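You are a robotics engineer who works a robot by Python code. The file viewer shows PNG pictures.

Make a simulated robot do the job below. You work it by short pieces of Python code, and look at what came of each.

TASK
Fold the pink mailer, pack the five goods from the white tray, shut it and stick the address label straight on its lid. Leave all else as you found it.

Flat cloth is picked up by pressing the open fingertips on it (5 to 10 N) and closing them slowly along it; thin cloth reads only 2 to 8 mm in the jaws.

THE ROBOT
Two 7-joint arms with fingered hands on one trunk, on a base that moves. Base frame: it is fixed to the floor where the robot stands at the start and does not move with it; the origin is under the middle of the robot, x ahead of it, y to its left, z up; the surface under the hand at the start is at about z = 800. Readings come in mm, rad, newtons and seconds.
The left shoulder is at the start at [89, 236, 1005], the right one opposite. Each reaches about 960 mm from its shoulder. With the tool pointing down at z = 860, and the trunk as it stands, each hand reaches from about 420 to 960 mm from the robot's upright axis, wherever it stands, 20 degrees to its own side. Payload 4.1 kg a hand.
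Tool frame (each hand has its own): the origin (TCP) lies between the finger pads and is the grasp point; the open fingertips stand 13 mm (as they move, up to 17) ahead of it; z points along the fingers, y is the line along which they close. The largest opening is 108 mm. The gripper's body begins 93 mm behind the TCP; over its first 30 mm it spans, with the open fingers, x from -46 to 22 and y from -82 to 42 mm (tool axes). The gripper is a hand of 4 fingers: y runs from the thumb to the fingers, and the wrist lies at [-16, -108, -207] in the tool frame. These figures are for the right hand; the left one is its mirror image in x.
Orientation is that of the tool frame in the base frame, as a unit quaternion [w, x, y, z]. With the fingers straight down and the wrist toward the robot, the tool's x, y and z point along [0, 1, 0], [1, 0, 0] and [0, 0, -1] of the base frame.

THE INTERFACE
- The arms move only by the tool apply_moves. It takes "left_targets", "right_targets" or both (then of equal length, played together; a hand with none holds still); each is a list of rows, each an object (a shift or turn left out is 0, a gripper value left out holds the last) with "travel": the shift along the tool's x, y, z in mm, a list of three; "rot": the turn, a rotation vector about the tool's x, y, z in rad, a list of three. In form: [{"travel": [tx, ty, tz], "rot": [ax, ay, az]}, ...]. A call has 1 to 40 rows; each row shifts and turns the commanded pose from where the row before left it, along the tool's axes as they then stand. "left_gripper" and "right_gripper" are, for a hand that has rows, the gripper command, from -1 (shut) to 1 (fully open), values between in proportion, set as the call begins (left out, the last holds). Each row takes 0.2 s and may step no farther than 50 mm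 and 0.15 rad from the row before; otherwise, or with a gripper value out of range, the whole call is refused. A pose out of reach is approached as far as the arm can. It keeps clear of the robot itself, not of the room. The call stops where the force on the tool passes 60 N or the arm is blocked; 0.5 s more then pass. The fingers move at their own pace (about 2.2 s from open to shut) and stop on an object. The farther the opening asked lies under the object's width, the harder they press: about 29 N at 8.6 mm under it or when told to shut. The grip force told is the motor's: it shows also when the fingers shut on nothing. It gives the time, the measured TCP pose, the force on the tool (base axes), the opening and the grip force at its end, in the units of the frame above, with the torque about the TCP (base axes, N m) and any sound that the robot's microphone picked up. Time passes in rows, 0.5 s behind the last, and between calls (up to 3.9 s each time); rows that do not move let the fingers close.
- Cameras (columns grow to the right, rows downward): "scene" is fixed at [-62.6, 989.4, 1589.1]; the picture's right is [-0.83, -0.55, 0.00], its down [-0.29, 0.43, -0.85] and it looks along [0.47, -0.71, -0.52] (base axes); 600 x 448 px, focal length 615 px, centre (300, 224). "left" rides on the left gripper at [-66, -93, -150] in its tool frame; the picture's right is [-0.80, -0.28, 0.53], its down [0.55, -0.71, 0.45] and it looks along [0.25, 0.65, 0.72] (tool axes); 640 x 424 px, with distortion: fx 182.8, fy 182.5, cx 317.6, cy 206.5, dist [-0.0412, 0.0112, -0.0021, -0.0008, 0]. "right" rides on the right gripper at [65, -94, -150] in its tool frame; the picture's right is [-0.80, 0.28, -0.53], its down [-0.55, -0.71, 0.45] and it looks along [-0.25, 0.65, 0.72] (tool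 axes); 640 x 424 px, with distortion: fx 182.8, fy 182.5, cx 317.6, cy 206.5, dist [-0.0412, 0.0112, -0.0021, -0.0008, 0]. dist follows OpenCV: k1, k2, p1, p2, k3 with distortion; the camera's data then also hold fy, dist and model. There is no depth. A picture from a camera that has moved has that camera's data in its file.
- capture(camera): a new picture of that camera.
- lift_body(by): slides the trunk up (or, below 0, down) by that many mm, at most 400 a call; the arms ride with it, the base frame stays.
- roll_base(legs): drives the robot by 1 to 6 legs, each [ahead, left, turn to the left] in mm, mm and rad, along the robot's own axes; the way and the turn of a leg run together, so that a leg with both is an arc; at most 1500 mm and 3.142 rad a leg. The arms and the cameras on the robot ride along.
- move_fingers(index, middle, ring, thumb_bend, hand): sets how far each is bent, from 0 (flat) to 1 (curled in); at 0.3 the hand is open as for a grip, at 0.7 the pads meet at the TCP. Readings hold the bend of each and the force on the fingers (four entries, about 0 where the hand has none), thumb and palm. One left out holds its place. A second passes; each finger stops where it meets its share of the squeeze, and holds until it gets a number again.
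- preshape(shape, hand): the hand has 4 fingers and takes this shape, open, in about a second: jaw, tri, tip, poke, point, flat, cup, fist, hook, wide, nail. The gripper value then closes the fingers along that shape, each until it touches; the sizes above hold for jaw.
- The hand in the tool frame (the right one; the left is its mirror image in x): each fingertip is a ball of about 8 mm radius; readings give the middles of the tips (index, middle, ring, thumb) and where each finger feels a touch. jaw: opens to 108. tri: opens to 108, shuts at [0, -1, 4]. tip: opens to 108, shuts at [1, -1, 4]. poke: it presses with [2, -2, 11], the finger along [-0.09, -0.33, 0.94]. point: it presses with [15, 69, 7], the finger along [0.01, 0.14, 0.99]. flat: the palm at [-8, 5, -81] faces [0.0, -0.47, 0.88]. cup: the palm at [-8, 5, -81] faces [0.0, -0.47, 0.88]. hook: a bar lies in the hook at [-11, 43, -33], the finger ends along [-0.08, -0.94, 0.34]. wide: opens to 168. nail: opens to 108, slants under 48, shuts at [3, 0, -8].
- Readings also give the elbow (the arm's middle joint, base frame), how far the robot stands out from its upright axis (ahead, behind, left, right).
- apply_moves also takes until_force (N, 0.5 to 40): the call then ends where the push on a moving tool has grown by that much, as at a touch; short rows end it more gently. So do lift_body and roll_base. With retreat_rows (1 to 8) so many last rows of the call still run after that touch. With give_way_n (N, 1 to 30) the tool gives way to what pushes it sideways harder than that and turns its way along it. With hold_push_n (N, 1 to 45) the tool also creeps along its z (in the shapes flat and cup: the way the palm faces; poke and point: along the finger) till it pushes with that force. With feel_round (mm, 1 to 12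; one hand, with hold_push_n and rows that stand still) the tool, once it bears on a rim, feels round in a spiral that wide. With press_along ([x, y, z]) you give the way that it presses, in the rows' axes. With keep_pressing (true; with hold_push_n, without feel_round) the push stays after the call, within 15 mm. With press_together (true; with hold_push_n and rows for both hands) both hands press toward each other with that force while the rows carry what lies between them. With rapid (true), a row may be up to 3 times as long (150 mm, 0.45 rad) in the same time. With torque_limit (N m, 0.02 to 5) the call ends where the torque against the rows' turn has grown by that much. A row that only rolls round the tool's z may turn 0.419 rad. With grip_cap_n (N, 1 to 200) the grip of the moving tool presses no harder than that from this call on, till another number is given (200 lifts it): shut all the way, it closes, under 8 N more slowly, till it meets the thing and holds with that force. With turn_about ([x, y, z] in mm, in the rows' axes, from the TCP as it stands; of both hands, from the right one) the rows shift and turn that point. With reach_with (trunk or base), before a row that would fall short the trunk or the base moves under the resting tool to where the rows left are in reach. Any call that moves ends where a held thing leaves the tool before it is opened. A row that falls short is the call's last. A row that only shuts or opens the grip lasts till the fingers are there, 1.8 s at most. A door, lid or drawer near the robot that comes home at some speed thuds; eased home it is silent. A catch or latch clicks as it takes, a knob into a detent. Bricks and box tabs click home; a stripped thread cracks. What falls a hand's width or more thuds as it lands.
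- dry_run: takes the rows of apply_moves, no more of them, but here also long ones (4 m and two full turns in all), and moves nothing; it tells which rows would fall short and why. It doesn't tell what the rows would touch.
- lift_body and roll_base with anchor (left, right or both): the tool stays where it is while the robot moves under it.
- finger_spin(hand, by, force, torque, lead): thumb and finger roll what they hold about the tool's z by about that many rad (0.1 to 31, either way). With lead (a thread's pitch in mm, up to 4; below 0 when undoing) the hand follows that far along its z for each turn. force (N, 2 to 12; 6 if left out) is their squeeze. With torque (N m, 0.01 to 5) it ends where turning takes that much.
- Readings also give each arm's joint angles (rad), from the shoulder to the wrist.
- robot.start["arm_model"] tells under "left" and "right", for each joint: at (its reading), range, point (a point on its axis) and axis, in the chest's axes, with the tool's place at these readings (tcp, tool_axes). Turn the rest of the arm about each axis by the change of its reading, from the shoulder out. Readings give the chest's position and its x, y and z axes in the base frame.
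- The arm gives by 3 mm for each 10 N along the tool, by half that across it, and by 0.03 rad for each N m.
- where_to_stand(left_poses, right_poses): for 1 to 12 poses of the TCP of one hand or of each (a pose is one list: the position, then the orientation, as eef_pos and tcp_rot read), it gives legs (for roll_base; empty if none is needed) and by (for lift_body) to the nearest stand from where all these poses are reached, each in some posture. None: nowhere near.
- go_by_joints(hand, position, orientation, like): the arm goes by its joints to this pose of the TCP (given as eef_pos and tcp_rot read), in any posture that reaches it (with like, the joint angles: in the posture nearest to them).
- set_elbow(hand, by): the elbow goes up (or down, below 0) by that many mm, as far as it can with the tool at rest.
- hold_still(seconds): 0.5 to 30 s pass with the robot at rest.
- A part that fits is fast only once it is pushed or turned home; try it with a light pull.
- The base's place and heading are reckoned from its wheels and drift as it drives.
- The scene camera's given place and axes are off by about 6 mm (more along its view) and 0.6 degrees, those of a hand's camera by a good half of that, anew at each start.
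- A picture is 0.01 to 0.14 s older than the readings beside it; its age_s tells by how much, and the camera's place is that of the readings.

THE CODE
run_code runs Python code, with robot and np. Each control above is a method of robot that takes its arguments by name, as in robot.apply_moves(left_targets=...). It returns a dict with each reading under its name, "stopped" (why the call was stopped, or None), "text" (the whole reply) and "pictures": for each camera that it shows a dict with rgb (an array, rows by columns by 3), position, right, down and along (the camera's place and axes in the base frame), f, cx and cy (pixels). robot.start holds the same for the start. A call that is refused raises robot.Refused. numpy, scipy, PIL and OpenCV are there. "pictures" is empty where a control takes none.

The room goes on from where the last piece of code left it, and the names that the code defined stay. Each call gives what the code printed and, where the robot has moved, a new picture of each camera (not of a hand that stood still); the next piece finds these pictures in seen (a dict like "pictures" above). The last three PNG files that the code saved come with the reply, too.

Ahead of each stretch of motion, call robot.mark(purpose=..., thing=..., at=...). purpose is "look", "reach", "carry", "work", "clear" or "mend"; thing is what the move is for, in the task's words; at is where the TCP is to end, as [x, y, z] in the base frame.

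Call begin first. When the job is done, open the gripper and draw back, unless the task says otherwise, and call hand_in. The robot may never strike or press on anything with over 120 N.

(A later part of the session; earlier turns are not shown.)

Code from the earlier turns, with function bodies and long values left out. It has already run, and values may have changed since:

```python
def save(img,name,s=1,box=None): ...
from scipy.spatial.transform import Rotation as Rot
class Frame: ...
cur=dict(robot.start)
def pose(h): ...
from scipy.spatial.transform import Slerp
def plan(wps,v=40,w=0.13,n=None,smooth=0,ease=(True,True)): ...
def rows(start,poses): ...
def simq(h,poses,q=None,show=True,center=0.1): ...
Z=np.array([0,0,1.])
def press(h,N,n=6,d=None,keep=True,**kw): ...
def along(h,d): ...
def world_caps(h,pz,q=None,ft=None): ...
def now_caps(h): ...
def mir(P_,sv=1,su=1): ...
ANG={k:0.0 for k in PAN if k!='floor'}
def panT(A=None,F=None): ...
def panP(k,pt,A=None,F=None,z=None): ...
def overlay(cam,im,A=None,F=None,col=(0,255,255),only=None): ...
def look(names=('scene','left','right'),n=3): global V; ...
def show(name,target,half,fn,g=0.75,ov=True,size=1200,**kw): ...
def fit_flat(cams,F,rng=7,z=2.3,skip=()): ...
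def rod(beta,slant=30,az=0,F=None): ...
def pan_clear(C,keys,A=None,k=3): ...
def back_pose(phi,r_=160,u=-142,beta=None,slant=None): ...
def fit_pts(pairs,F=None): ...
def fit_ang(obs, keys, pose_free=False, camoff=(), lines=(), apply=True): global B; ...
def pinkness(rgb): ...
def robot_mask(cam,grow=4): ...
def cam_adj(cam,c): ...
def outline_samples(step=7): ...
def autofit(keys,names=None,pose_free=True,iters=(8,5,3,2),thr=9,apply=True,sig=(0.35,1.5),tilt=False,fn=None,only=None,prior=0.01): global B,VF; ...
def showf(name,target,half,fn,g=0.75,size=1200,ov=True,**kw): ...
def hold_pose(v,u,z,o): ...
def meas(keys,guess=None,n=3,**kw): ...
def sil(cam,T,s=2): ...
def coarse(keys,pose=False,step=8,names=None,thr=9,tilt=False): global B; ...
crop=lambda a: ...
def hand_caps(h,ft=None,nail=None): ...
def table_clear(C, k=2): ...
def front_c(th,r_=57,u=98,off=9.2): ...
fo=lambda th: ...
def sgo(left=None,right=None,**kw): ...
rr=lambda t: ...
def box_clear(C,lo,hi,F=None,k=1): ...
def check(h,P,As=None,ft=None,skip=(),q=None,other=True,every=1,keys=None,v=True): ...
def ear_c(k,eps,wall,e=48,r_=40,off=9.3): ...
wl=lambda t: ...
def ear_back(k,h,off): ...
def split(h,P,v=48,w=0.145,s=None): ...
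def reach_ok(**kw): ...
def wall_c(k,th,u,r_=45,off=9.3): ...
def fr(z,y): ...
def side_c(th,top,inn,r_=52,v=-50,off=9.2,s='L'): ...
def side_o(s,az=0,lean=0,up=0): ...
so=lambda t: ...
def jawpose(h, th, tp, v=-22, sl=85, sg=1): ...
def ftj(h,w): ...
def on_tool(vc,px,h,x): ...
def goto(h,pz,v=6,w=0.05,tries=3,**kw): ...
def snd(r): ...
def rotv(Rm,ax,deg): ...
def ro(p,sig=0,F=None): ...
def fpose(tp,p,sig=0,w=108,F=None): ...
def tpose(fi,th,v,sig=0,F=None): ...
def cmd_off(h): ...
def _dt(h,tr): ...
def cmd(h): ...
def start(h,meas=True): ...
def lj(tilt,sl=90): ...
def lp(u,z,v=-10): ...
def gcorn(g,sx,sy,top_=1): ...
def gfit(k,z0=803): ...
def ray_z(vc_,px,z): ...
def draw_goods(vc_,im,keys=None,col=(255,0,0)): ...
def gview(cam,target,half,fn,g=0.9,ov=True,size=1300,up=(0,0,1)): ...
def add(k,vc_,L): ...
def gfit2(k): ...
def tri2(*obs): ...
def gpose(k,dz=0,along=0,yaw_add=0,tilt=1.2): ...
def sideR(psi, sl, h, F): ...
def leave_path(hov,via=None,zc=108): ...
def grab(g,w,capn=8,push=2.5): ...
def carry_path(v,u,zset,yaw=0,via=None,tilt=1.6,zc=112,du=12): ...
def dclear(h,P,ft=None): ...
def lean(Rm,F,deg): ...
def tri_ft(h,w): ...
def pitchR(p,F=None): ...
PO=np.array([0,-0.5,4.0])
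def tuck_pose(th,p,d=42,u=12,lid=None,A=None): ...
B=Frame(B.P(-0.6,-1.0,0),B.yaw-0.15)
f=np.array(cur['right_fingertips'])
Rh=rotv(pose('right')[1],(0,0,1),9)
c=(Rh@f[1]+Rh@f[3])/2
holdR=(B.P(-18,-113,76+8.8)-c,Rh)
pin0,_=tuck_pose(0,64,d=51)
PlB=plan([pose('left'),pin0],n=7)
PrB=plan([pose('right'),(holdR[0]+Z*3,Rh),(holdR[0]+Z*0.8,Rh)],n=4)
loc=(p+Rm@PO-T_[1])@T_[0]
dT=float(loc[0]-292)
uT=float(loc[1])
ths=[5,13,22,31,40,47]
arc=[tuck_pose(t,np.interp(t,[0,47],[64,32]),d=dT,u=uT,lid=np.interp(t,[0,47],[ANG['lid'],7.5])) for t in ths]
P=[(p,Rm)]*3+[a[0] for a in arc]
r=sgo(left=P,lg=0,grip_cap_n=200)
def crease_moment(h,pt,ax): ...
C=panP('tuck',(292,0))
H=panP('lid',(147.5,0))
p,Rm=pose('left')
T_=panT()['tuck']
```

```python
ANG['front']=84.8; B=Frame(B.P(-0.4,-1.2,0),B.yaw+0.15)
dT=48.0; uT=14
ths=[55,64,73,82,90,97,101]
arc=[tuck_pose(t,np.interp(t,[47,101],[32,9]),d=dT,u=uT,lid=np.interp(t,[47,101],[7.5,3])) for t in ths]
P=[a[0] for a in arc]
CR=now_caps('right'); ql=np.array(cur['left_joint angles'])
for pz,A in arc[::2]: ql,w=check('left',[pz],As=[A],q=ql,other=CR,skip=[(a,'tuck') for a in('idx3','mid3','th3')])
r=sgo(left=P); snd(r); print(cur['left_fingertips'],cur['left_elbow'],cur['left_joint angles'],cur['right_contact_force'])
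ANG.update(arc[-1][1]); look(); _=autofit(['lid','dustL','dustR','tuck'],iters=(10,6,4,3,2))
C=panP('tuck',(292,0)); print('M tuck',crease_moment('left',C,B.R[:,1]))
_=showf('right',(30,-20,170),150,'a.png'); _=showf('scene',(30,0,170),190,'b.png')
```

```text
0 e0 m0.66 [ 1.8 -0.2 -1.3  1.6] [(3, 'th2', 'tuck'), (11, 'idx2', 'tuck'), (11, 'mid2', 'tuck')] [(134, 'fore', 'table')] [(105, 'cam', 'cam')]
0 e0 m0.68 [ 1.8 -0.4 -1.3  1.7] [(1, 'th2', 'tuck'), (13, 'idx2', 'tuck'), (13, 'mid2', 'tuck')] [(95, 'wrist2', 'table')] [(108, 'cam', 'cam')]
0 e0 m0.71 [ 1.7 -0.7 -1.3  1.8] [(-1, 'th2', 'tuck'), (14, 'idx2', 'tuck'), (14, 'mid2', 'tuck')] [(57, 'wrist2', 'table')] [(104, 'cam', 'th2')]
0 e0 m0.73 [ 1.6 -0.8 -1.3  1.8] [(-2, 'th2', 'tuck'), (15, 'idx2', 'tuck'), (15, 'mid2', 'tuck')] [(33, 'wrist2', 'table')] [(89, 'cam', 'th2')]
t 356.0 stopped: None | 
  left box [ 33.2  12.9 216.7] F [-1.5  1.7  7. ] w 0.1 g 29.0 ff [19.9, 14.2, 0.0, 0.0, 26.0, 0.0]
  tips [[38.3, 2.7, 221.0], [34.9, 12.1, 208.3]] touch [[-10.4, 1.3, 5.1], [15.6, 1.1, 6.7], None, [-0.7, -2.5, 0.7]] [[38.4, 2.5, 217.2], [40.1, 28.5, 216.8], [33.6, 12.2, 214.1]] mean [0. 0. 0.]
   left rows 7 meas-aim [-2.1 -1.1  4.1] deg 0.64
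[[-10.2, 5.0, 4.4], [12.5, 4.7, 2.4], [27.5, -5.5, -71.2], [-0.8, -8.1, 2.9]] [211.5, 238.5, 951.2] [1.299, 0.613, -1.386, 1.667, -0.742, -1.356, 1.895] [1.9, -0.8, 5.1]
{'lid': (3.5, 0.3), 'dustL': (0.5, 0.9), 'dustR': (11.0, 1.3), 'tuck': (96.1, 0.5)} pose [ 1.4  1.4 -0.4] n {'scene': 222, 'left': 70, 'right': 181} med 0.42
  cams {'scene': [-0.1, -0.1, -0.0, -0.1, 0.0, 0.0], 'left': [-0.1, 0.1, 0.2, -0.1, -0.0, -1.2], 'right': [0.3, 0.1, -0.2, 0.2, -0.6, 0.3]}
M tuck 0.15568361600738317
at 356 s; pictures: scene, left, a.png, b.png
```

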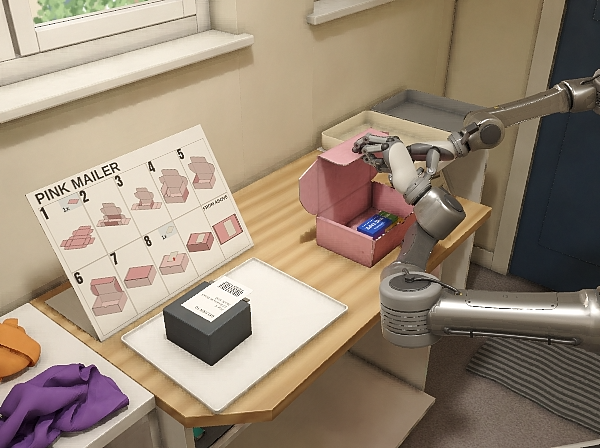

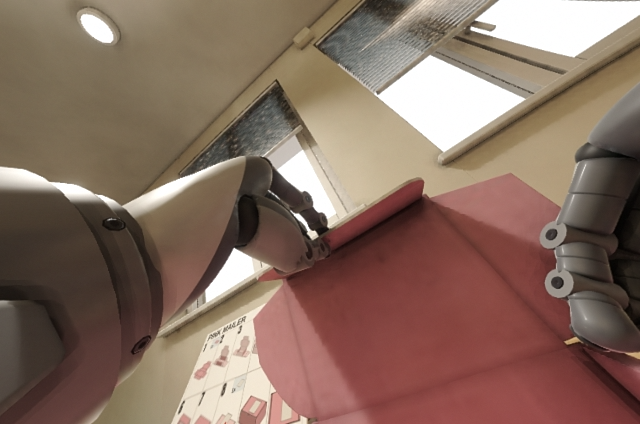

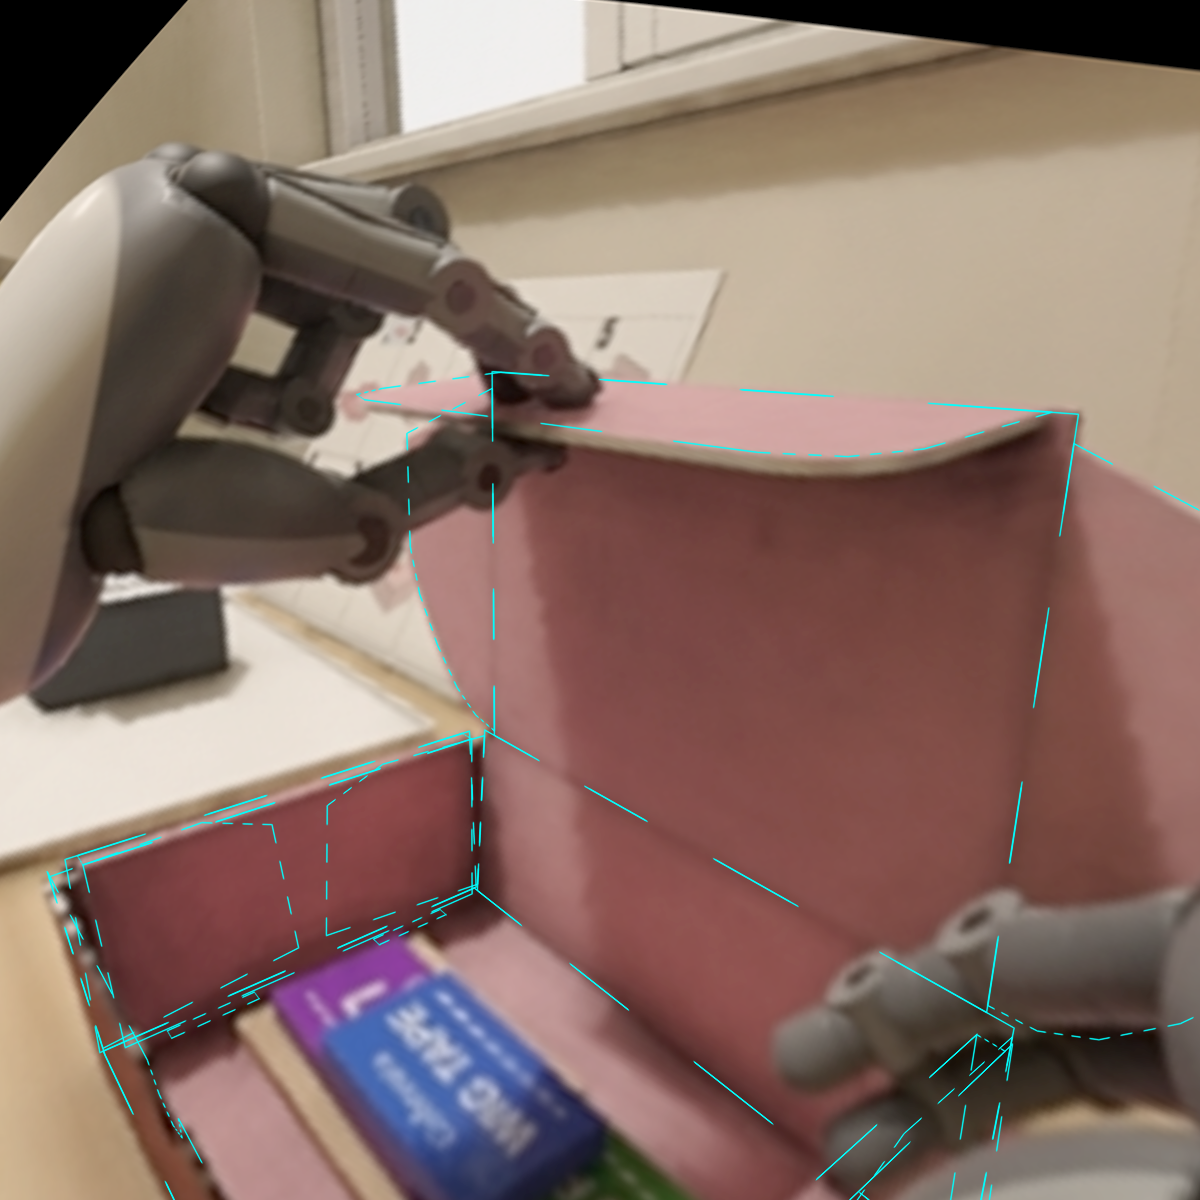

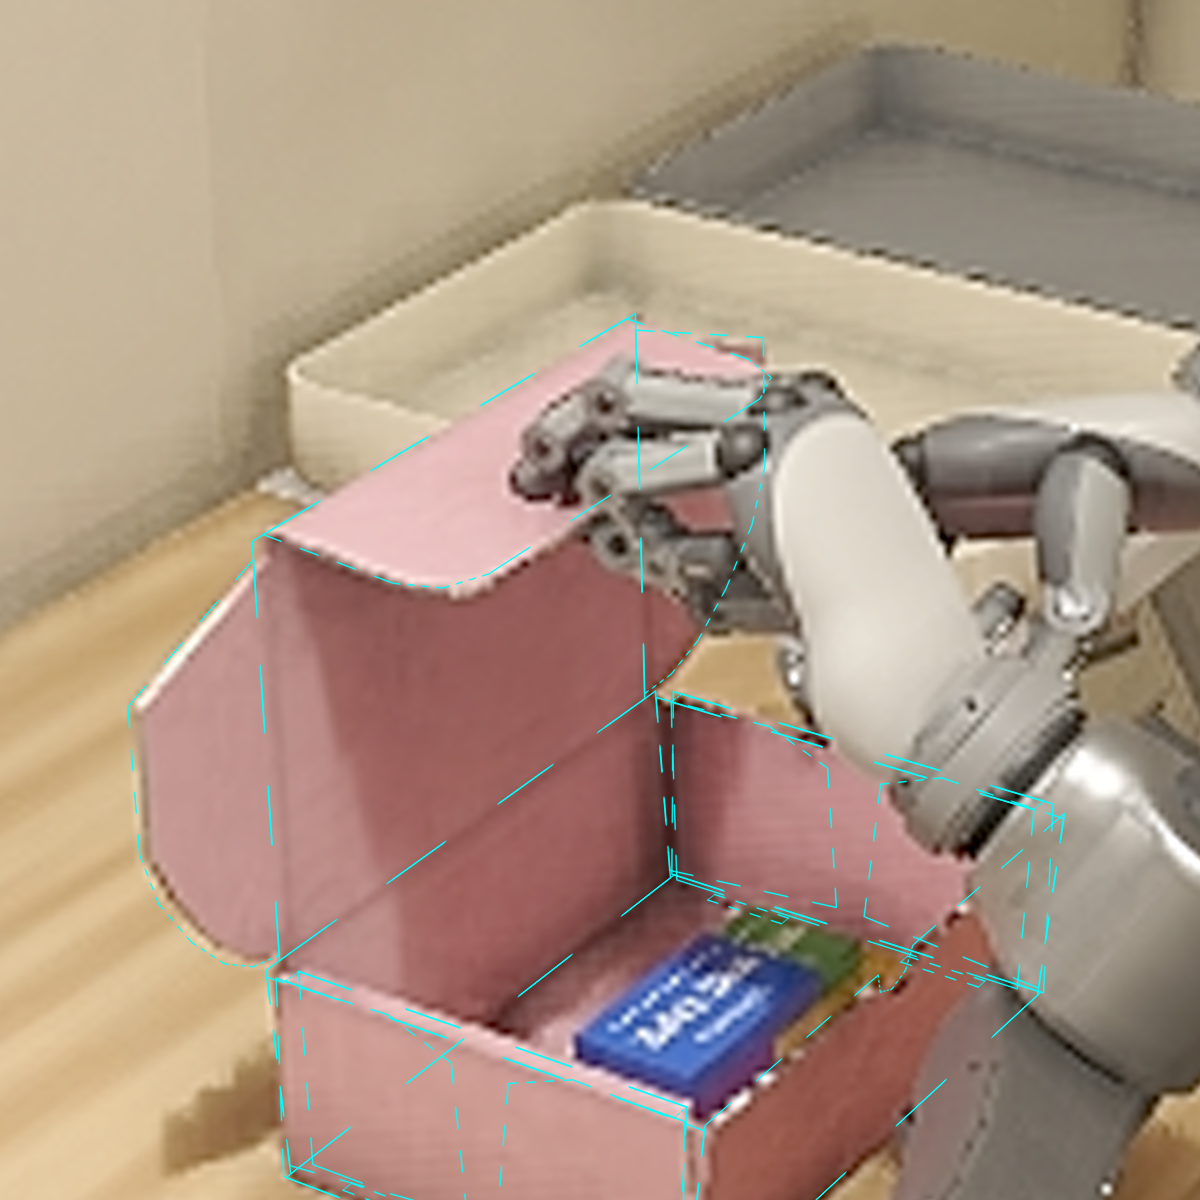

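```python
B=Frame(B.P(-0.7,-0.7,0),B.yaw+0.2)
def flap_pose(h,al,psi,sl,lid,rot=0,s=98,d=45,A=None):
    k='dustL' if h=='left' else 'dustR'; sg=1 if h=='left' else -1
    A=dict(A or ANG,lid=lid,dustL=al,dustR=al); X=panP(k,(147.5+s,sg*(106.5+d)),A)
    Rm=rotv(sideR(psi,sl,h,B),(0,1,0),-rot); return (X-Rm@PO,Rm),A
A0=dict(ANG,tuck=54,lid=9)
print(np.round(B.R.T@rotv(sideR(30,30,'left',B),(0,1,0),-20),2))
KEY=[(3,66,33,9,3),(14,48,33,9,3),(28,34,33,9,3),(52,28,33,9,3),(75,28,33,9,3),(97,28,33,9,3),(97,28,33,25,10),(96,28,33,42,17),(95,28,33,57,23)]
ql=np.array(cur['left_joint angles']); qr=np.array(cur['right_joint angles'])
fl,fr_=tri_ft('left',2),tri_ft('right',2)
prev={h:pose(h) for h in('left','right')}; allP={'left':[],'right':[]}
for k_ in KEY:
    (pl_,A),(pr_,_)=flap_pose('left',*k_,A=A0),flap_pose('right',*k_,A=A0)
    Pl_,Pr_=plan([prev['left'],pl_]),plan([prev['right'],pr_]); n_=max(len(Pl_),len(Pr_)); Pl_,Pr_=plan([prev['left'],pl_],n=n_),plan([prev['right'],pr_],n=n_)
    ql=simq('left',Pl_,q=ql,show=False)[-1][0]; qr=simq('right',Pr_,q=qr,show=False)[-1][0]; prev={'left':pl_,'right':pr_}; allP['left']+=[pl_]; allP['right']+=[pr_]
    print(k_,np.round(B.inv(pl_[0])))
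    _=check('left',[pl_],As=[A],q=ql,ft=fl,other=world_caps('right',pr_,qr,fr_),skip=[(a,'dustL') for a in('idx3','mid3','th3')])
    _=check('right',[pr_],As=[A],q=qr,ft=fr_,other=None,skip=[(a,'dustR') for a in('idx3','mid3','th3')])
r=robot.dry_run(left_targets=rows(pose('left'),allP['left']),right_targets=rows(pose('right'),allP['right'])); print(r['text'][:900])
```

```text
[[-0.11  0.47  0.88]
 [ 0.25  0.87 -0.43]
 [-0.96  0.17 -0.21]]
(3, 66, 33, 9, 3) [ 71. 155. 174.]
0 e0 m0.79 [ 1.7  0.8 -0.9  1.7] [(6, 'mid2', 'dustL'), (8, 'th2', 'dustL'), (10, 'idx2', 'dustL')] [(82, 'idx1', 'card')] [(278, 'th3', 'th3')]
0 e0 m0.81 [ 1.6 -2.   0.5 -1.2] [(6, 'mid2', 'dustR'), (8, 'th2', 'dustR'), (10, 'idx2', 'dustR')] [(132, 'palm', 'beige')] [(99,)]
(14, 48, 33, 9, 3) [ 62. 153. 174.]
0 e0 m0.68 [ 1.8  0.4 -1.2  2. ] [(4, 'mid2', 'dustL'), (8, 'idx2', 'dustL'), (9, 'th2', 'dustL')] [(101, 'idx2', 'card')] [(271, 'th3', 'th3')]
0 e0 m0.44 [ 1.8 -2.4  1.  -0.7] [(4, 'mid2', 'dustR'), (8, 'idx2', 'dustR'), (9, 'th2', 'dustR')] [(144, 'palm', 'beige')] [(99,)]
(28, 34, 33, 9, 3) [ 51. 149. 173.]
0 e0 m0.50 [ 1.9  0.1 -1.5  2.1] [(4, 'mid2', 'dustL'), (8, 'idx2', 'dustL'), (9, 'th2', 'dustL')] [(86, 'fore2', 'table')] [(194, 'wrist2', 'wrist2')]
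0 e0 m0.39 [ 1.8 -2.5  1.3 -0.4] [(4, 'mid2', 'dustR'), (8, 'idx2', 'dustR'), (9, 'th2', 'dustR')] [(155, 'mid3', 'table')] [(99,)]
(52, 28, 33, 9, 3) [ 36. 136. 172.]
0 e0 m0.36 [ 1.9  0.  -1.6  2.1] [(5, 'th2', 'dustL'), (10, 'mid2', 'dustL'), (13, 'idx2', 'dustL')] [(78, 'fore2', 'table')] [(127, 'wrist2', 'wrist2')]
0 e0 m0.43 [ 1.8 -2.4  1.5 -0.3] [(5, 'th2', 'dustR'), (10, 'mid2', 'dustR'), (13, 'idx2', 'dustR')] [(154, 'mid3', 'table')] [(99,)]
(75, 28, 33, 9, 3) [ 28. 120. 171.]
0 e0 m0.33 [ 1.9 -0.  -1.7  2.1] [(-3, 'th2', 'dustL'), (15, 'idx2', 'dustL'), (16, 'mid2', 'dustL')] [(75, 'fore2', 'table')] [(95, 'wrist2', 'wrist2')]
0 e0 m0.46 [ 1.8 -2.4  1.5 -0.2] [(-3, 'th2', 'dustR'), (15, 'idx2', 'dustR'), (16, 'mid2', 'dustR')] [(153, 'mid3', 'table')] [(99,)]
(97, 28, 33, 9, 3) [ 27. 103. 171.]
0 e0 m0.32 [ 1.9 -0.1 -1.7  2.1] [(-7, 'th2', 'dustL'), (13, 'idx2', 'dustL'), (19, 'mid2', 'dustL')] [(71, 'fore2', 'table')] [(60, 'wrist2', 'wrist2')]
0 e0 m0.49 [ 1.8 -2.4  1.5 -0.2] [(-7, 'th2', 'dustR'), (13, 'idx2', 'dustR'), (19, 'mid2', 'dustR')] [(153, 'mid3', 'table')] [(99,)]
(97, 28, 33, 25, 10) [  3. 103. 153.]
0 e0 m0.42 [ 1.9 -0.3 -1.6  2.1] [(-9, 'th2', 'dustL'), (12, 'idx2', 'dustL'), (18, 'th1', 'dustL')] [(81, 'fore2', 'table')] [(62, 'wrist2', 'wrist2')]
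0 e0 m0.37 [ 1.9 -2.5  1.5  0.1] [(-9, 'th2', 'dustR'), (12, 'idx2', 'dustR'), (18, 'th1', 'dustR')] [(133, 'ring1', 'table')] [(99,)]
(96, 28, 33, 42, 17) [-17. 104. 127.]
0 e0 m0.54 [ 2.  -0.5 -1.4  2.1] [(-10, 'th2', 'dustL'), (12, 'idx2', 'dustL'), (18, 'mid2', 'dustL')] [(82, 'fore', 'table')] [(63, 'wrist2', 'wrist2')]
0 e0 m0.28 [ 2.  -2.6  1.6  0.4] [(-10, 'th2', 'dustR'), (12, 'idx2', 'dustR'), (18, 'mid2', 'dustR')] [(104, 'ring1', 'table')] [(99,)]
(95, 28, 33, 57, 23) [-27. 105. 101.]
0 e0 m0.57 [ 1.9 -0.6 -1.2  2.2] [(-9, 'th2', 'dustL'), (4, 'ring2', 'outL'), (5, 'ring2', 'topL')] [(57, 'wrist2', 'table')] [(52, 'wrist2', 'wrist2')]
0 e0 m0.27 [ 2.  -2.6  1.7  0.7] [(-9, 'th2', 'dustR'), (4, 'ring2', 'outR'), (5, 'ring2', 'topR')] [(64, 'flange', 'table')] [(99,)]
every row is in reach
left fingertips at the last pose, as now bent (base frame): [[464.0, -27.0, 908.0], [461.0, -21.0, 885.0], [392.0, 11.0, 886.0], [455.0, -35.0, 896.0]]
right fingertips at the last pose, as now bent (base frame): [[448.0, -257.0, 910.0], [446.0, -262.0, 893.0], [373.0, -252.0, 883.0], [427.0, -208.0, 890.0]]
at 356 s; pictures: scene
```

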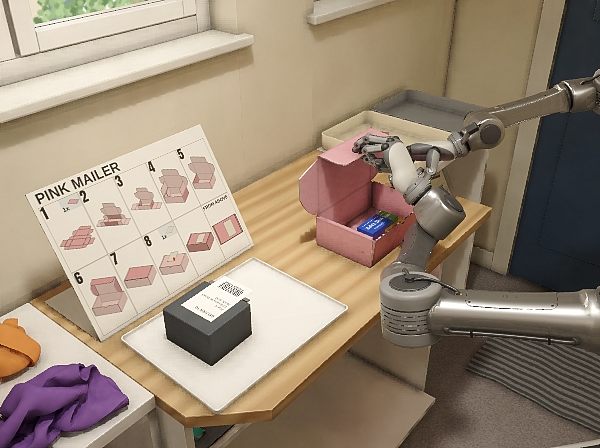

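```python
A0=dict(ANG,tuck=54,lid=10)
SF,DFL=102,45
def pre(h,back=48,al=None):
    pz,_=flap_pose(h,al if al is not None else ANG['dustL' if h=='left' else 'dustR'],66 if h=='left' else 60,34,10,3,s=SF,d=DFL,A=A0); return (pz[0]-pz[1][:,2]*back,pz[1])
preL,preR=pre('left'),pre('right')
p,Rm=pose('left'); R12=pitchR(14)
rel=[(p+B.R@np.array(d_),R_) for d_,R_ in(((0,0,0),Rm),((0.5,0,5),Rm),((0,0,13),pitchR(10)),((-2,0,22),pitchR(12)),((-10,0,30),R12))]
mid=Slerp([0,1],Rot.from_matrix([R12,preL[1]]))
Pl=rel+plan([rel[-1],(B.P(-42,30,250),pitchR(18)),(B.P(-35,170,225),mid(0.7).as_matrix()),(preL[0]+B.R@np.array([-22,14,8]),preL[1]),preL],v=40,w=0.135,smooth=22,ease=(False,True))
p2,R2=pose('right')
Pr=plan([(p2,R2),(p2+Z*22,R2),(B.P(-8,-185,160),Slerp([0,1],Rot.from_matrix([R2,preR[1]]))(0.7).as_matrix()),(preR[0]+B.R@np.array([-14,-12,0]),preR[1]),preR],v=25,w=0.1,smooth=15)
n=max(len(Pl),len(Pr)+5); Pr=[(p2,R2)]*(n-len(Pr))+Pr; Pl+=[Pl[-1]]*(n-len(Pl))
ql=np.array(cur['left_joint angles']); qr=np.array(cur['right_joint angles'])
for i in range(4,n):
    qr,wr=check('right',[Pr[i]],As=[A0],q=qr,ft=tri_ft('right',42),other=None,v=False)
    print(wr,end=' | '); ql,w=check('left',[Pl[i]],As=[A0],q=ql,ft=tri_ft('left',44),other=world_caps('right',Pr[i],qr,tri_ft('right',42)))
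print(reach_ok(left=Pl,right=Pr))
```

```text
2 | 0 e0 m0.67 [ 1.8 -0.6 -1.3  1.7] [(18, 'th3', 'tuck'), (19, 'ring2', 'tuck'), (20, 'idx3', 'tuck')] [(83, 'wrist2', 'table')] [(111, 'cam', 'cam')]
2 | 0 e0 m0.60 [ 1.9 -0.5 -1.4  1.6] [(17, 'idx3', 'tuck'), (17, 'mid3', 'tuck'), (36, 'idx2', 'tuck')] [(98, 'fore', 'table')] [(130, 'cam', 'cam')]
2 | 0 e0 m0.47 [ 2.  -0.5 -1.4  1.6] [(33, 'mid3', 'tuck'), (34, 'idx3', 'tuck'), (51, 'idx2', 'tuck')] [(107, 'fore', 'table')] [(157, 'cam', 'cam')]
2 | 0 e0 m0.42 [ 2.1 -0.4 -1.4  1.6] [(30, 'mid3', 'tuck'), (32, 'idx3', 'tuck'), (46, 'mid2', 'tuck')] [(113, 'fore', 'table')] [(178, 'cam', 'cam')]
2 | 0 e0 m0.39 [ 2.1 -0.3 -1.4  1.6] [(28, 'idx3', 'tuck'), (28, 'mid3', 'tuck'), (42, 'idx2', 'tuck')] [(121, 'fore', 'table')] [(199, 'cam', 'cam')]
11 | 0 e0 m0.36 [ 2.2 -0.2 -1.4  1.6] [(27, 'idx3', 'tuck'), (30, 'mid3', 'tuck'), (40, 'idx2', 'tuck')] [(130, 'fore', 'table')] [(213, 'th3', 'idx3')]
26 | 0 e0 m0.34 [ 2.2 -0.  -1.3  1.7] [(30, 'idx3', 'tuck'), (39, 'mid3', 'tuck'), (42, 'idx2', 'tuck')] [(140, 'fore', 'table')] [(227, 'th3', 'idx3')]
22 | 0 e0 m0.33 [ 2.2  0.1 -1.3  1.7] [(40, 'idx3', 'tuck'), (51, 'idx2', 'tuck'), (53, 'mid3', 'tuck')] [(152, 'fore', 'table')] [(253, 'th3', 'th3')]
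23 | 0 e0 m0.33 [ 2.2  0.2 -1.2  1.7] [(55, 'idx3', 'tuck'), (66, 'idx2', 'tuck'), (68, 'mid3', 'tuck')] [(163, 'fore2', 'table')] [(279, 'th3', 'th3')]
24 | 0 e0 m0.35 [ 2.2  0.4 -1.2  1.7] [(67, 'idx3', 'tuck'), (78, 'mid3', 'dustL'), (79, 'idx2', 'tuck')] [(171, 'fore2', 'table')] [(304, 'th3', 'th3')]
30 | 0 e0 m0.42 [ 2.1  0.5 -1.1  1.7] [(65, 'mid3', 'dustL'), (68, 'idx3', 'dustL'), (75, 'idx3', 'tuck')] [(158, 'idx2', 'card')] [(324, 'th3', 'th3')]
26 | 0 e0 m0.51 [ 2.   0.7 -1.1  1.7] [(51, 'mid3', 'dustL'), (52, 'idx3', 'dustL'), (63, 'mid2', 'dustL')] [(136, 'idx2', 'card')] [(338, 'th3', 'th3')]
27 | 0 e0 m0.62 [ 1.9  0.8 -1.   1.6] [(40, 'idx3', 'dustL'), (41, 'mid3', 'dustL'), (56, 'idx2', 'dustL')] [(112, 'idx2', 'card')] [(348, 'th3', 'th3')]
26 | 0 e0 m0.71 [ 1.8  0.9 -1.   1.6] [(29, 'idx3', 'dustL'), (31, 'mid3', 'dustL'), (46, 'th3', 'dustL')] [(90, 'idx2', 'card')] [(341, 'th3', 'th3')]
26 | 0 e0 m0.75 [ 1.8  0.9 -1.   1.6] [(26, 'idx3', 'dustL'), (27, 'mid3', 'dustL'), (35, 'th3', 'dustL')] [(80, 'idx2', 'card')] [(333, 'th3', 'th3')]
True
at 356 s; pictures: scene
```

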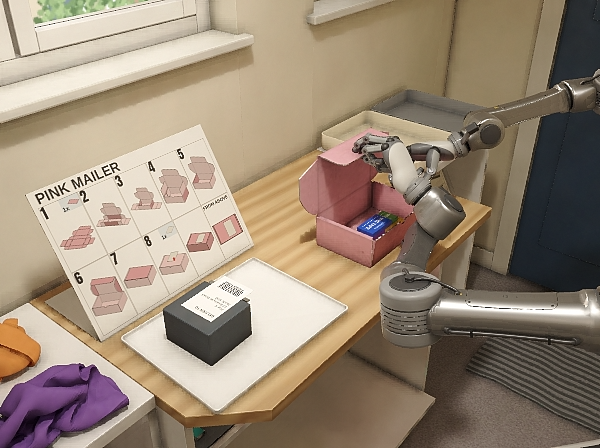

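```python
s0=start('right'); k_=sum(1 for a in Pr if np.allclose(a[0],p2)); Pr=[s0]*(k_-1)+Pr[k_-1:]
robot.mark(purpose='reach',thing='dust flaps of the pink mailer',at=[round(float(a)) for a in preL[0]])
r=sgo(left=Pl,right=Pr,lg=44); snd(r); print(cur['left_joint angles'],cur['right_joint angles'])
ANG.update(tuck=54,lid=10); look(); _=autofit(['lid','dustL','dustR','tuck'],iters=(12,8,5,3,2))
_=showf('right',(40,-60,170),160,'a.png'); _=showf('left',(40,60,170),160,'b.png')
```

```text
t 360.9 stopped: None | 
  left box [ 54.  190.5 203.7] F [-0.1  0.1 -0.8] w 44.7 g 0.0 ff [0.1, 0.0, 0.0, 0.1, 0.0, 0.0]
  right box [  40.5 -187.5  203.5] F [-0.4 -0.4  0. ] w 40.3 g 0.2 ff [0.1, 0.1, 0.0, 0.0, 0.0, 0.1]
  tips [[83.6, 194.2, 210.9], [28.0, 177.3, 198.6]] touch None [] mean [0. 0. 0.]
  tips [[68.7, -195.1, 210.5], [16.4, -172.7, 198.7]] touch None [] mean [0. 0. 0.]
   left rows 19 meas-aim [ 0.5 -0.6 -0.4] deg 0.4
   right rows 19 meas-aim [-0.7  0.8  0.3] deg 0.3
[1.162, 1.066, -0.867, 1.792, 0.944, -0.766, 1.808] [1.768, 1.351, -1.585, 1.754, -2.126, 0.602, -0.942]
{'lid': (12.1, 0.2), 'dustL': (-3.6, 1.1), 'dustR': (8.9, 0.8), 'tuck': (46.4, 0.6)} pose [-0.9 -1.  -0.1] n {'scene': 205, 'left': 179, 'right': 123} med 0.42
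  cams {'scene': [-0.0, 0.0, 0.0, -0.0, 0.0, -0.0], 'left': [-0.1, -0.0, 0.1, -0.1, 1.4, 0.3], 'right': [0.0, -0.3, 0.4, -1.1, -1.4, -0.4]}
at 361 s; pictures: scene, right, left, a.png, b.png
```

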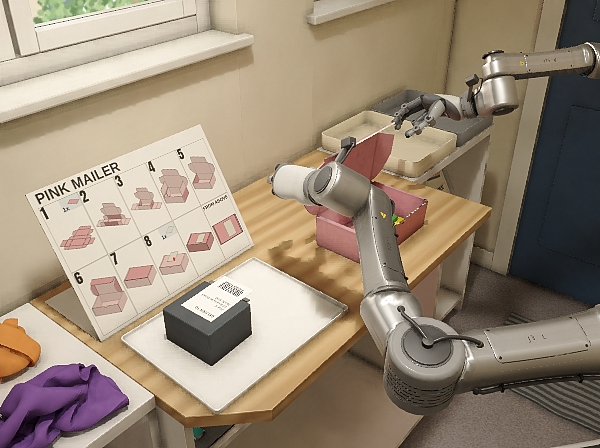

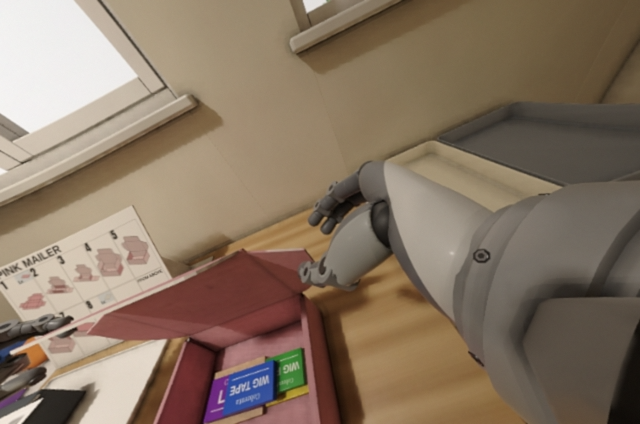

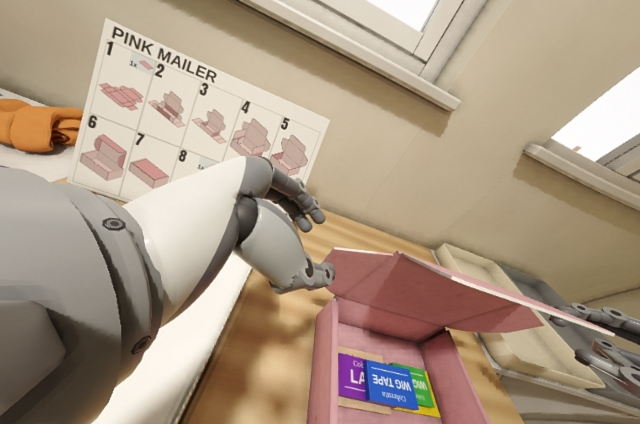

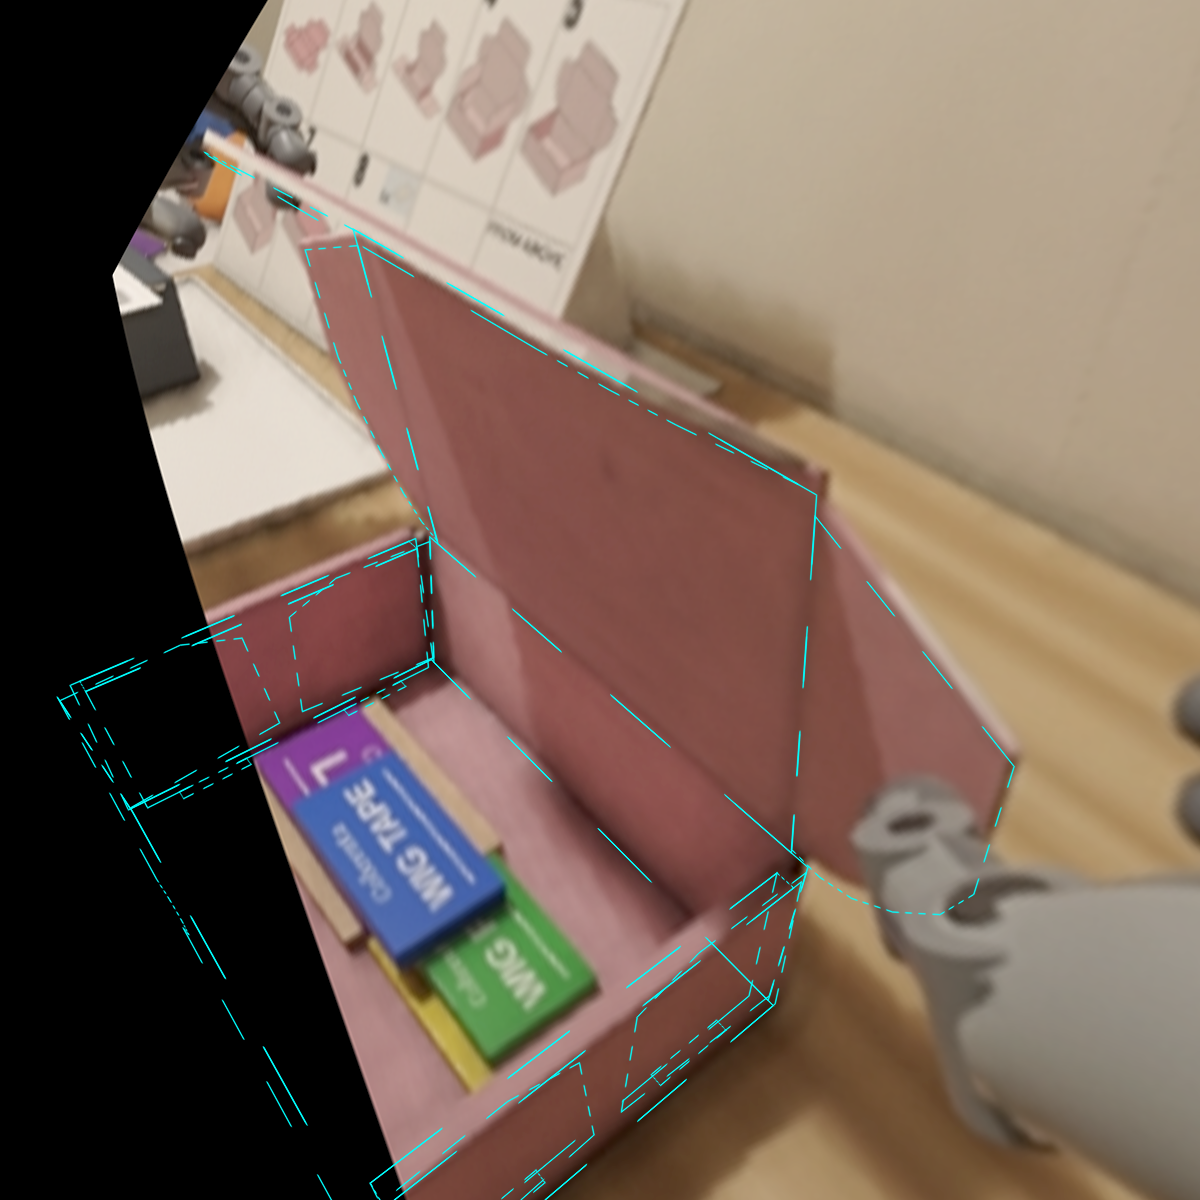

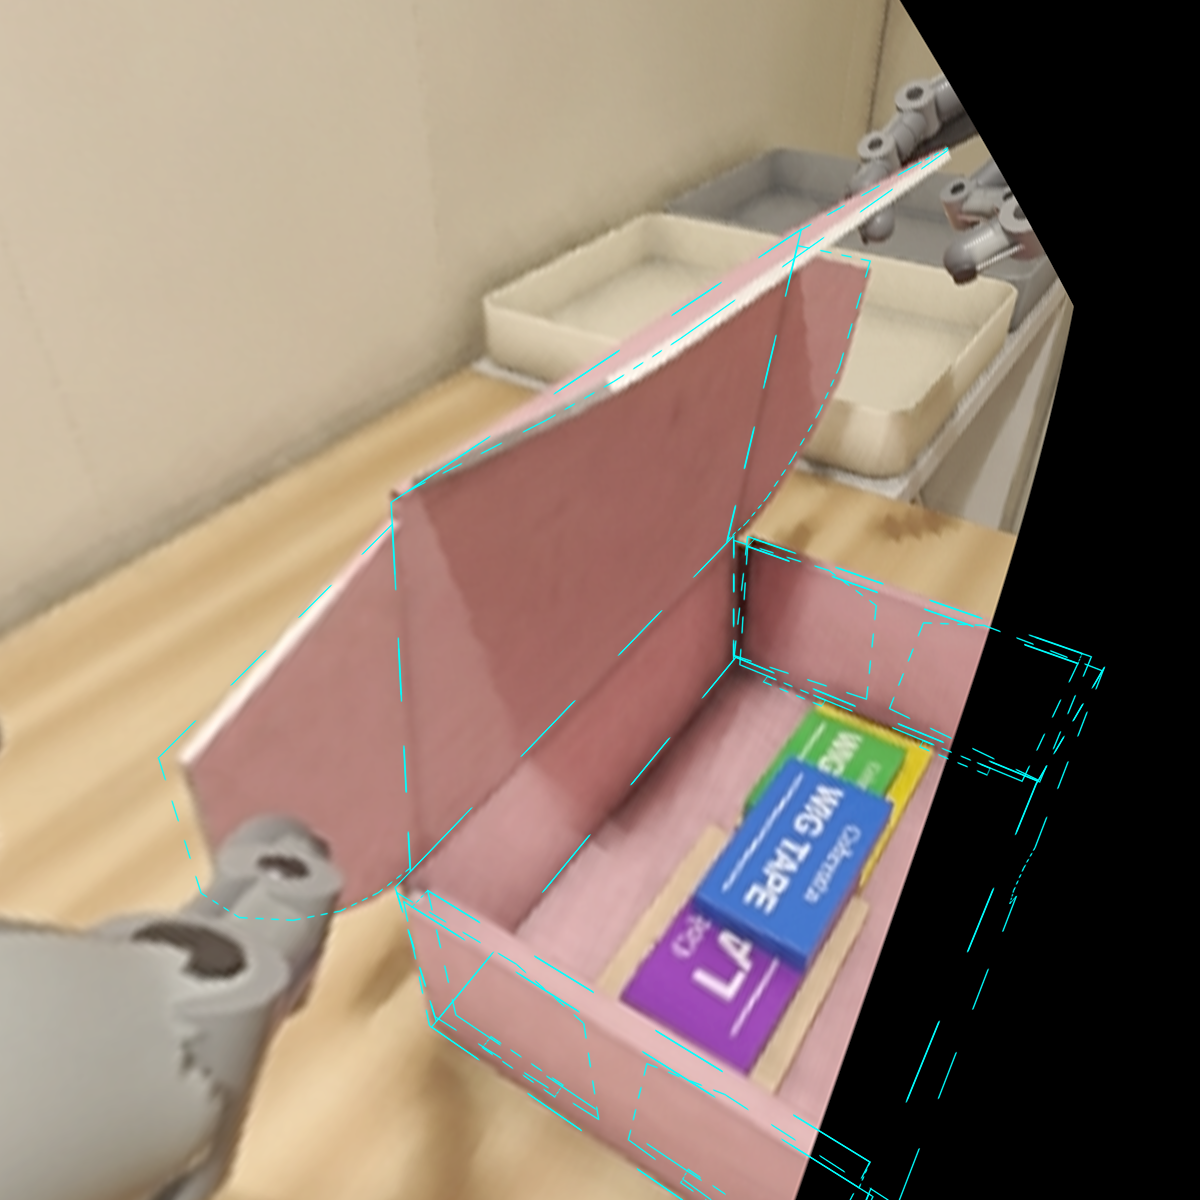

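```python
ANG.update(dustL=2.0,dustR=9.5,lid=12.3,tuck=47); A0=dict(ANG)
gl,_=flap_pose('left',2,64,34,12.3,3,s=SF,d=DFL,A=A0); gr,_=flap_pose('right',9.5,58,34,12.3,3,s=SF,d=DFL,A=A0)
robot.mark(purpose='reach',thing='dust flaps of the pink mailer',at=[round(float(a)) for a in gl[0]])
r=sgo(left=plan([pose('left'),gl],n=5),right=plan([pose('right'),gr],n=5),lg=16,rg=16); snd(r)
look(); _=show('right',(60,-140,175),60,'a.png'); _=show('left',(60,140,175),60,'b.png')
```

```text
t 362.5 stopped: None | 
  left box [ 68.  154.6 177.2] F [ 0.4 -0.4 -0.3] w 16.5 g 0.0 ff [0.0, 0.1, 0.0, 0.1, 0.0, 0.0]
  right box [  58.3 -154.7  176.7] F [-1.6  0.1  0.1] w 15.1 g 0.0 ff [0.0, 0.2, 0.0, 0.1, 0.1, 0.0]
  tips [[84.5, 153.4, 183.5], [55.8, 147.3, 175.6]] touch None [] mean [0. 0. 0.]
  tips [[72.4, -154.0, 183.1], [51.4, -147.4, 176.9]] touch None [] mean [0. 0. 0.]
   left rows 5 meas-aim [ 2.3 -0.1 -0.4] deg 0.08
   right rows 5 meas-aim [-1.3 -0.8 -0.1] deg 0.42
at 363 s; pictures: scene, right, left, a.png, b.png
```

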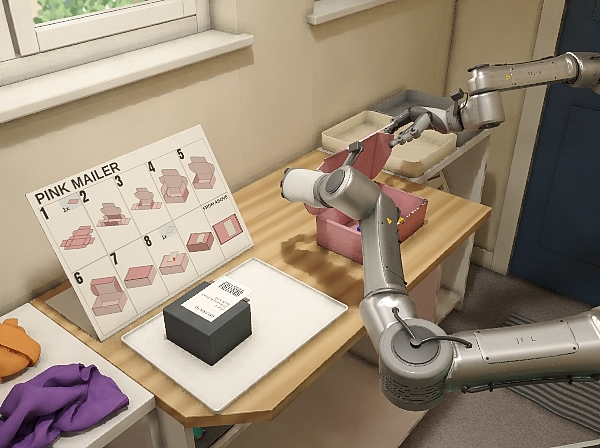

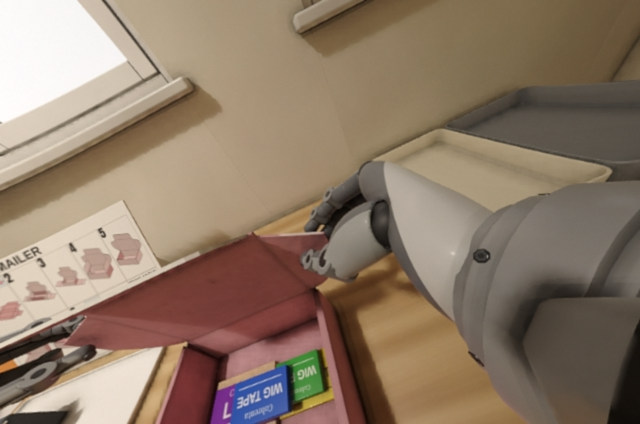

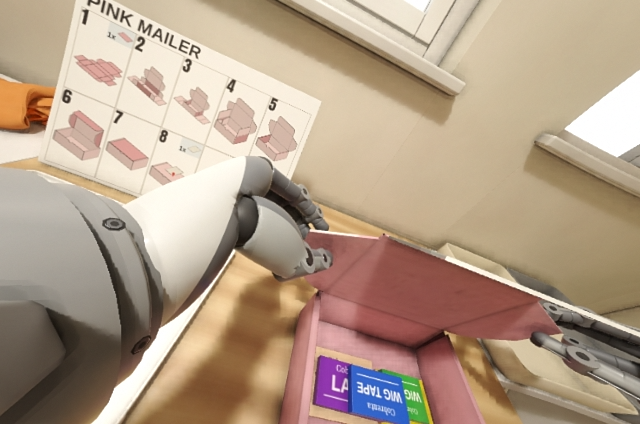

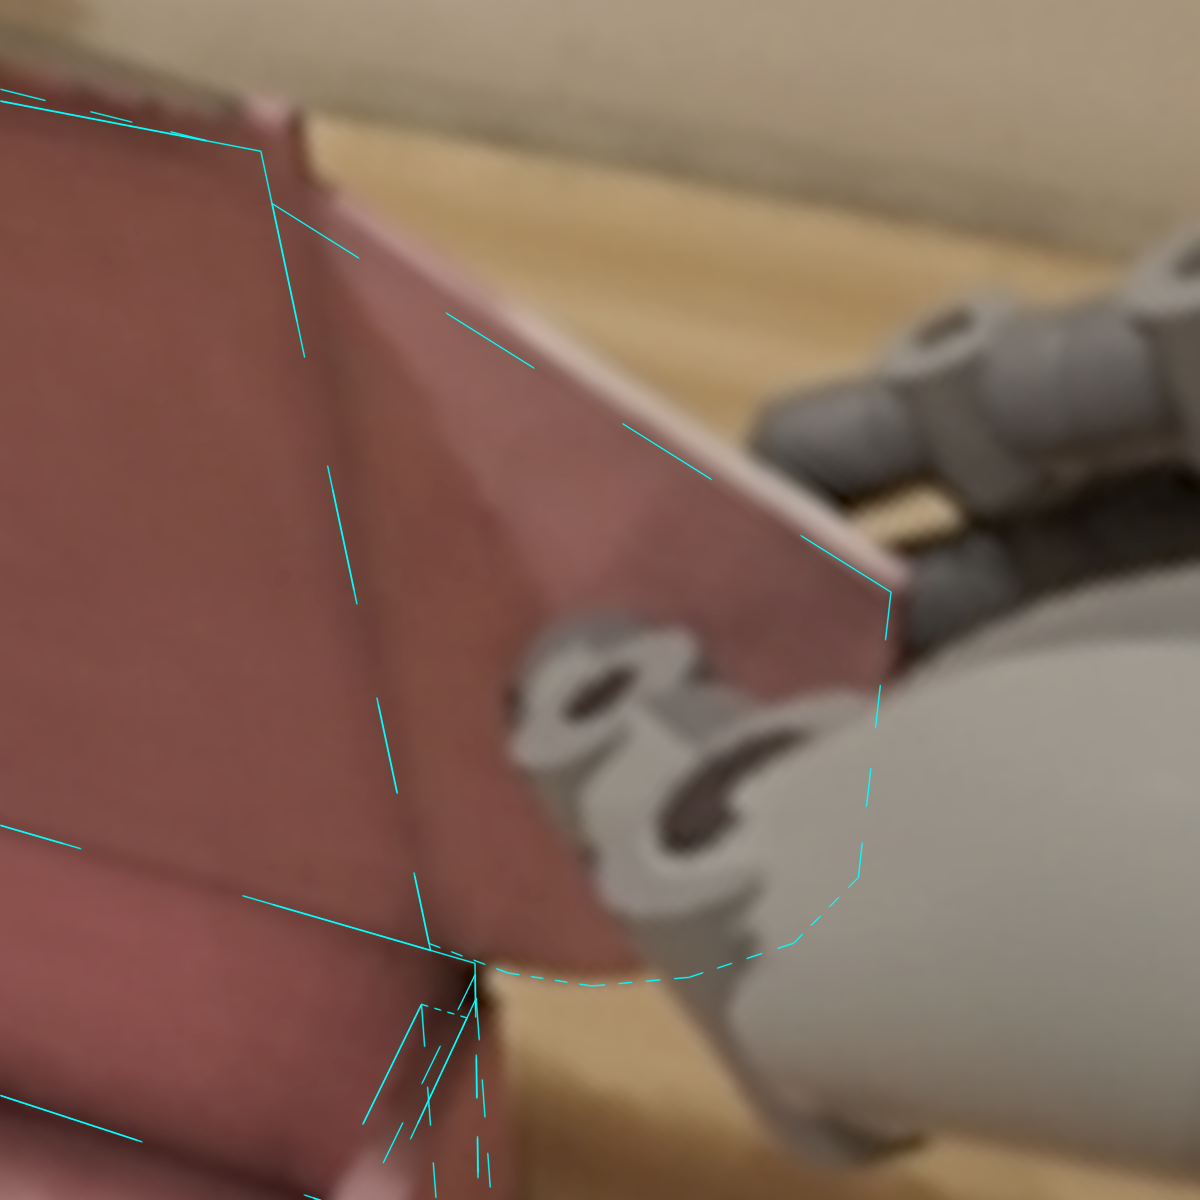

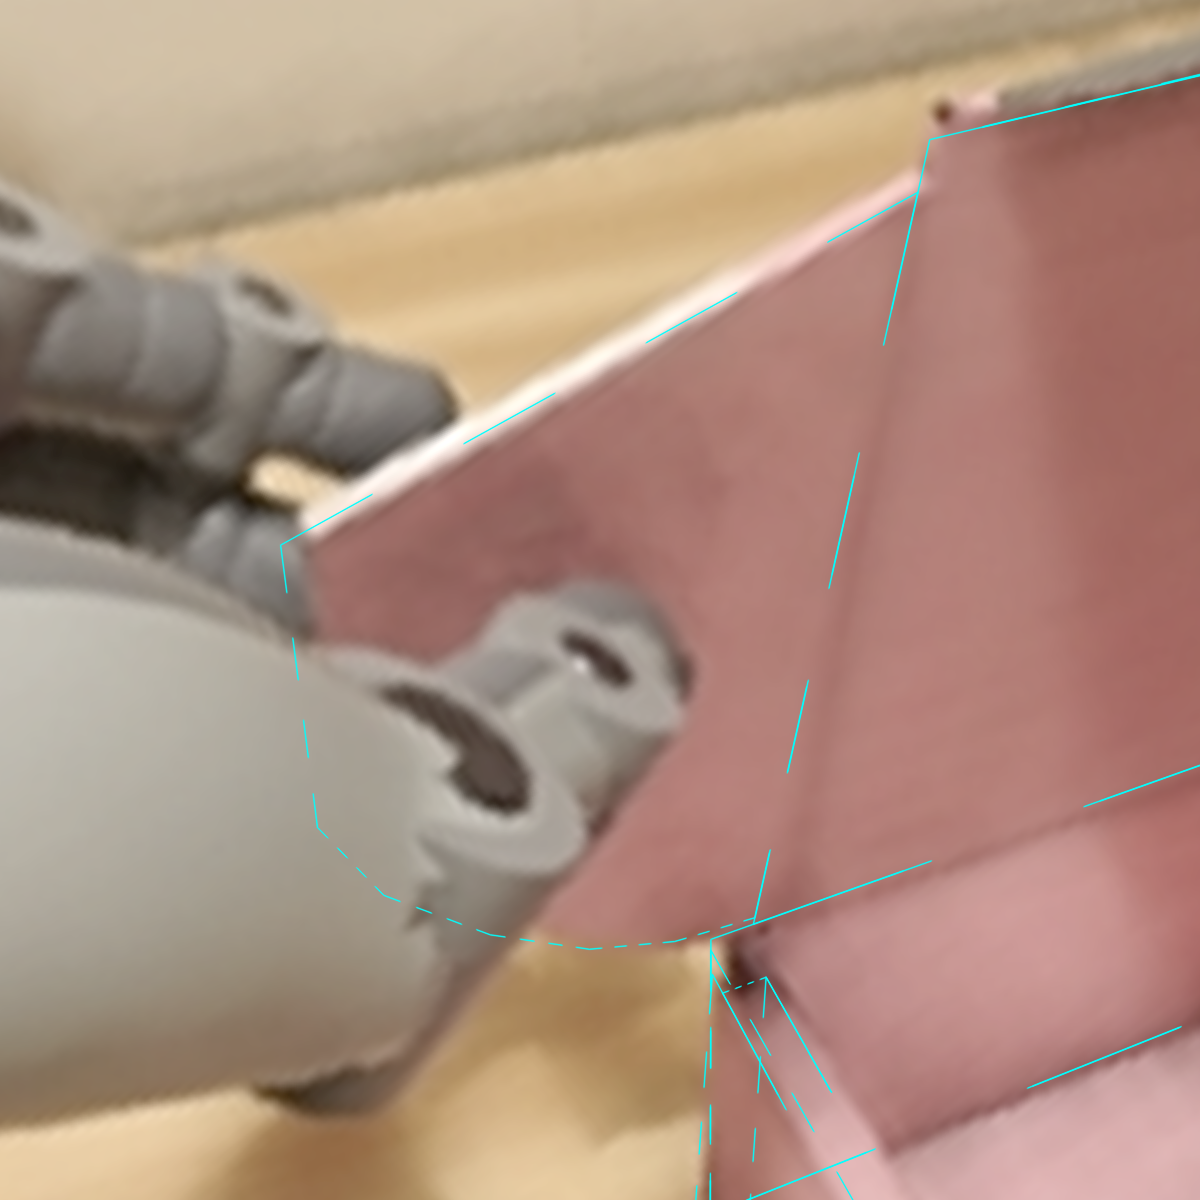

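```python
Bs=B; B=Frame(B.P(0,-3,0),B.yaw); As=dict(ANG)
_=autofit(['lid','dustL','dustR'],iters=(4,3,2),only=['lid','dustL','dustR','back','outL','outR','front'])
print(Bs.inv(B.o),B.yaw-Bs.yaw)
a=showf('right',(60,-140,165),70,None,size=900); b=showf('left',(60,140,165),70,None,size=900); save(np.hstack([b['im'],a['im']]),'a.png')
```

```text
{'lid': (11.6, 0.3), 'dustL': (2.8, 1.2), 'dustR': (9.7, 1.1)} pose [1.1 0.9 0. ] n {'scene': 123, 'left': 79, 'right': 64} med 0.3
  cams {'scene': [-0.0, 0.0, -0.0, 0.0, 0.0, 0.0], 'left': [0.1, -0.0, 0.0, 0.7, 0.2, 0.6], 'right': [-0.2, 0.1, -0.0, -0.1, 1.6, 0.6]}
[ 1.08457404 -2.145748    0.        ] 0.011046939631026653
at 363 s; pictures: a.png
```

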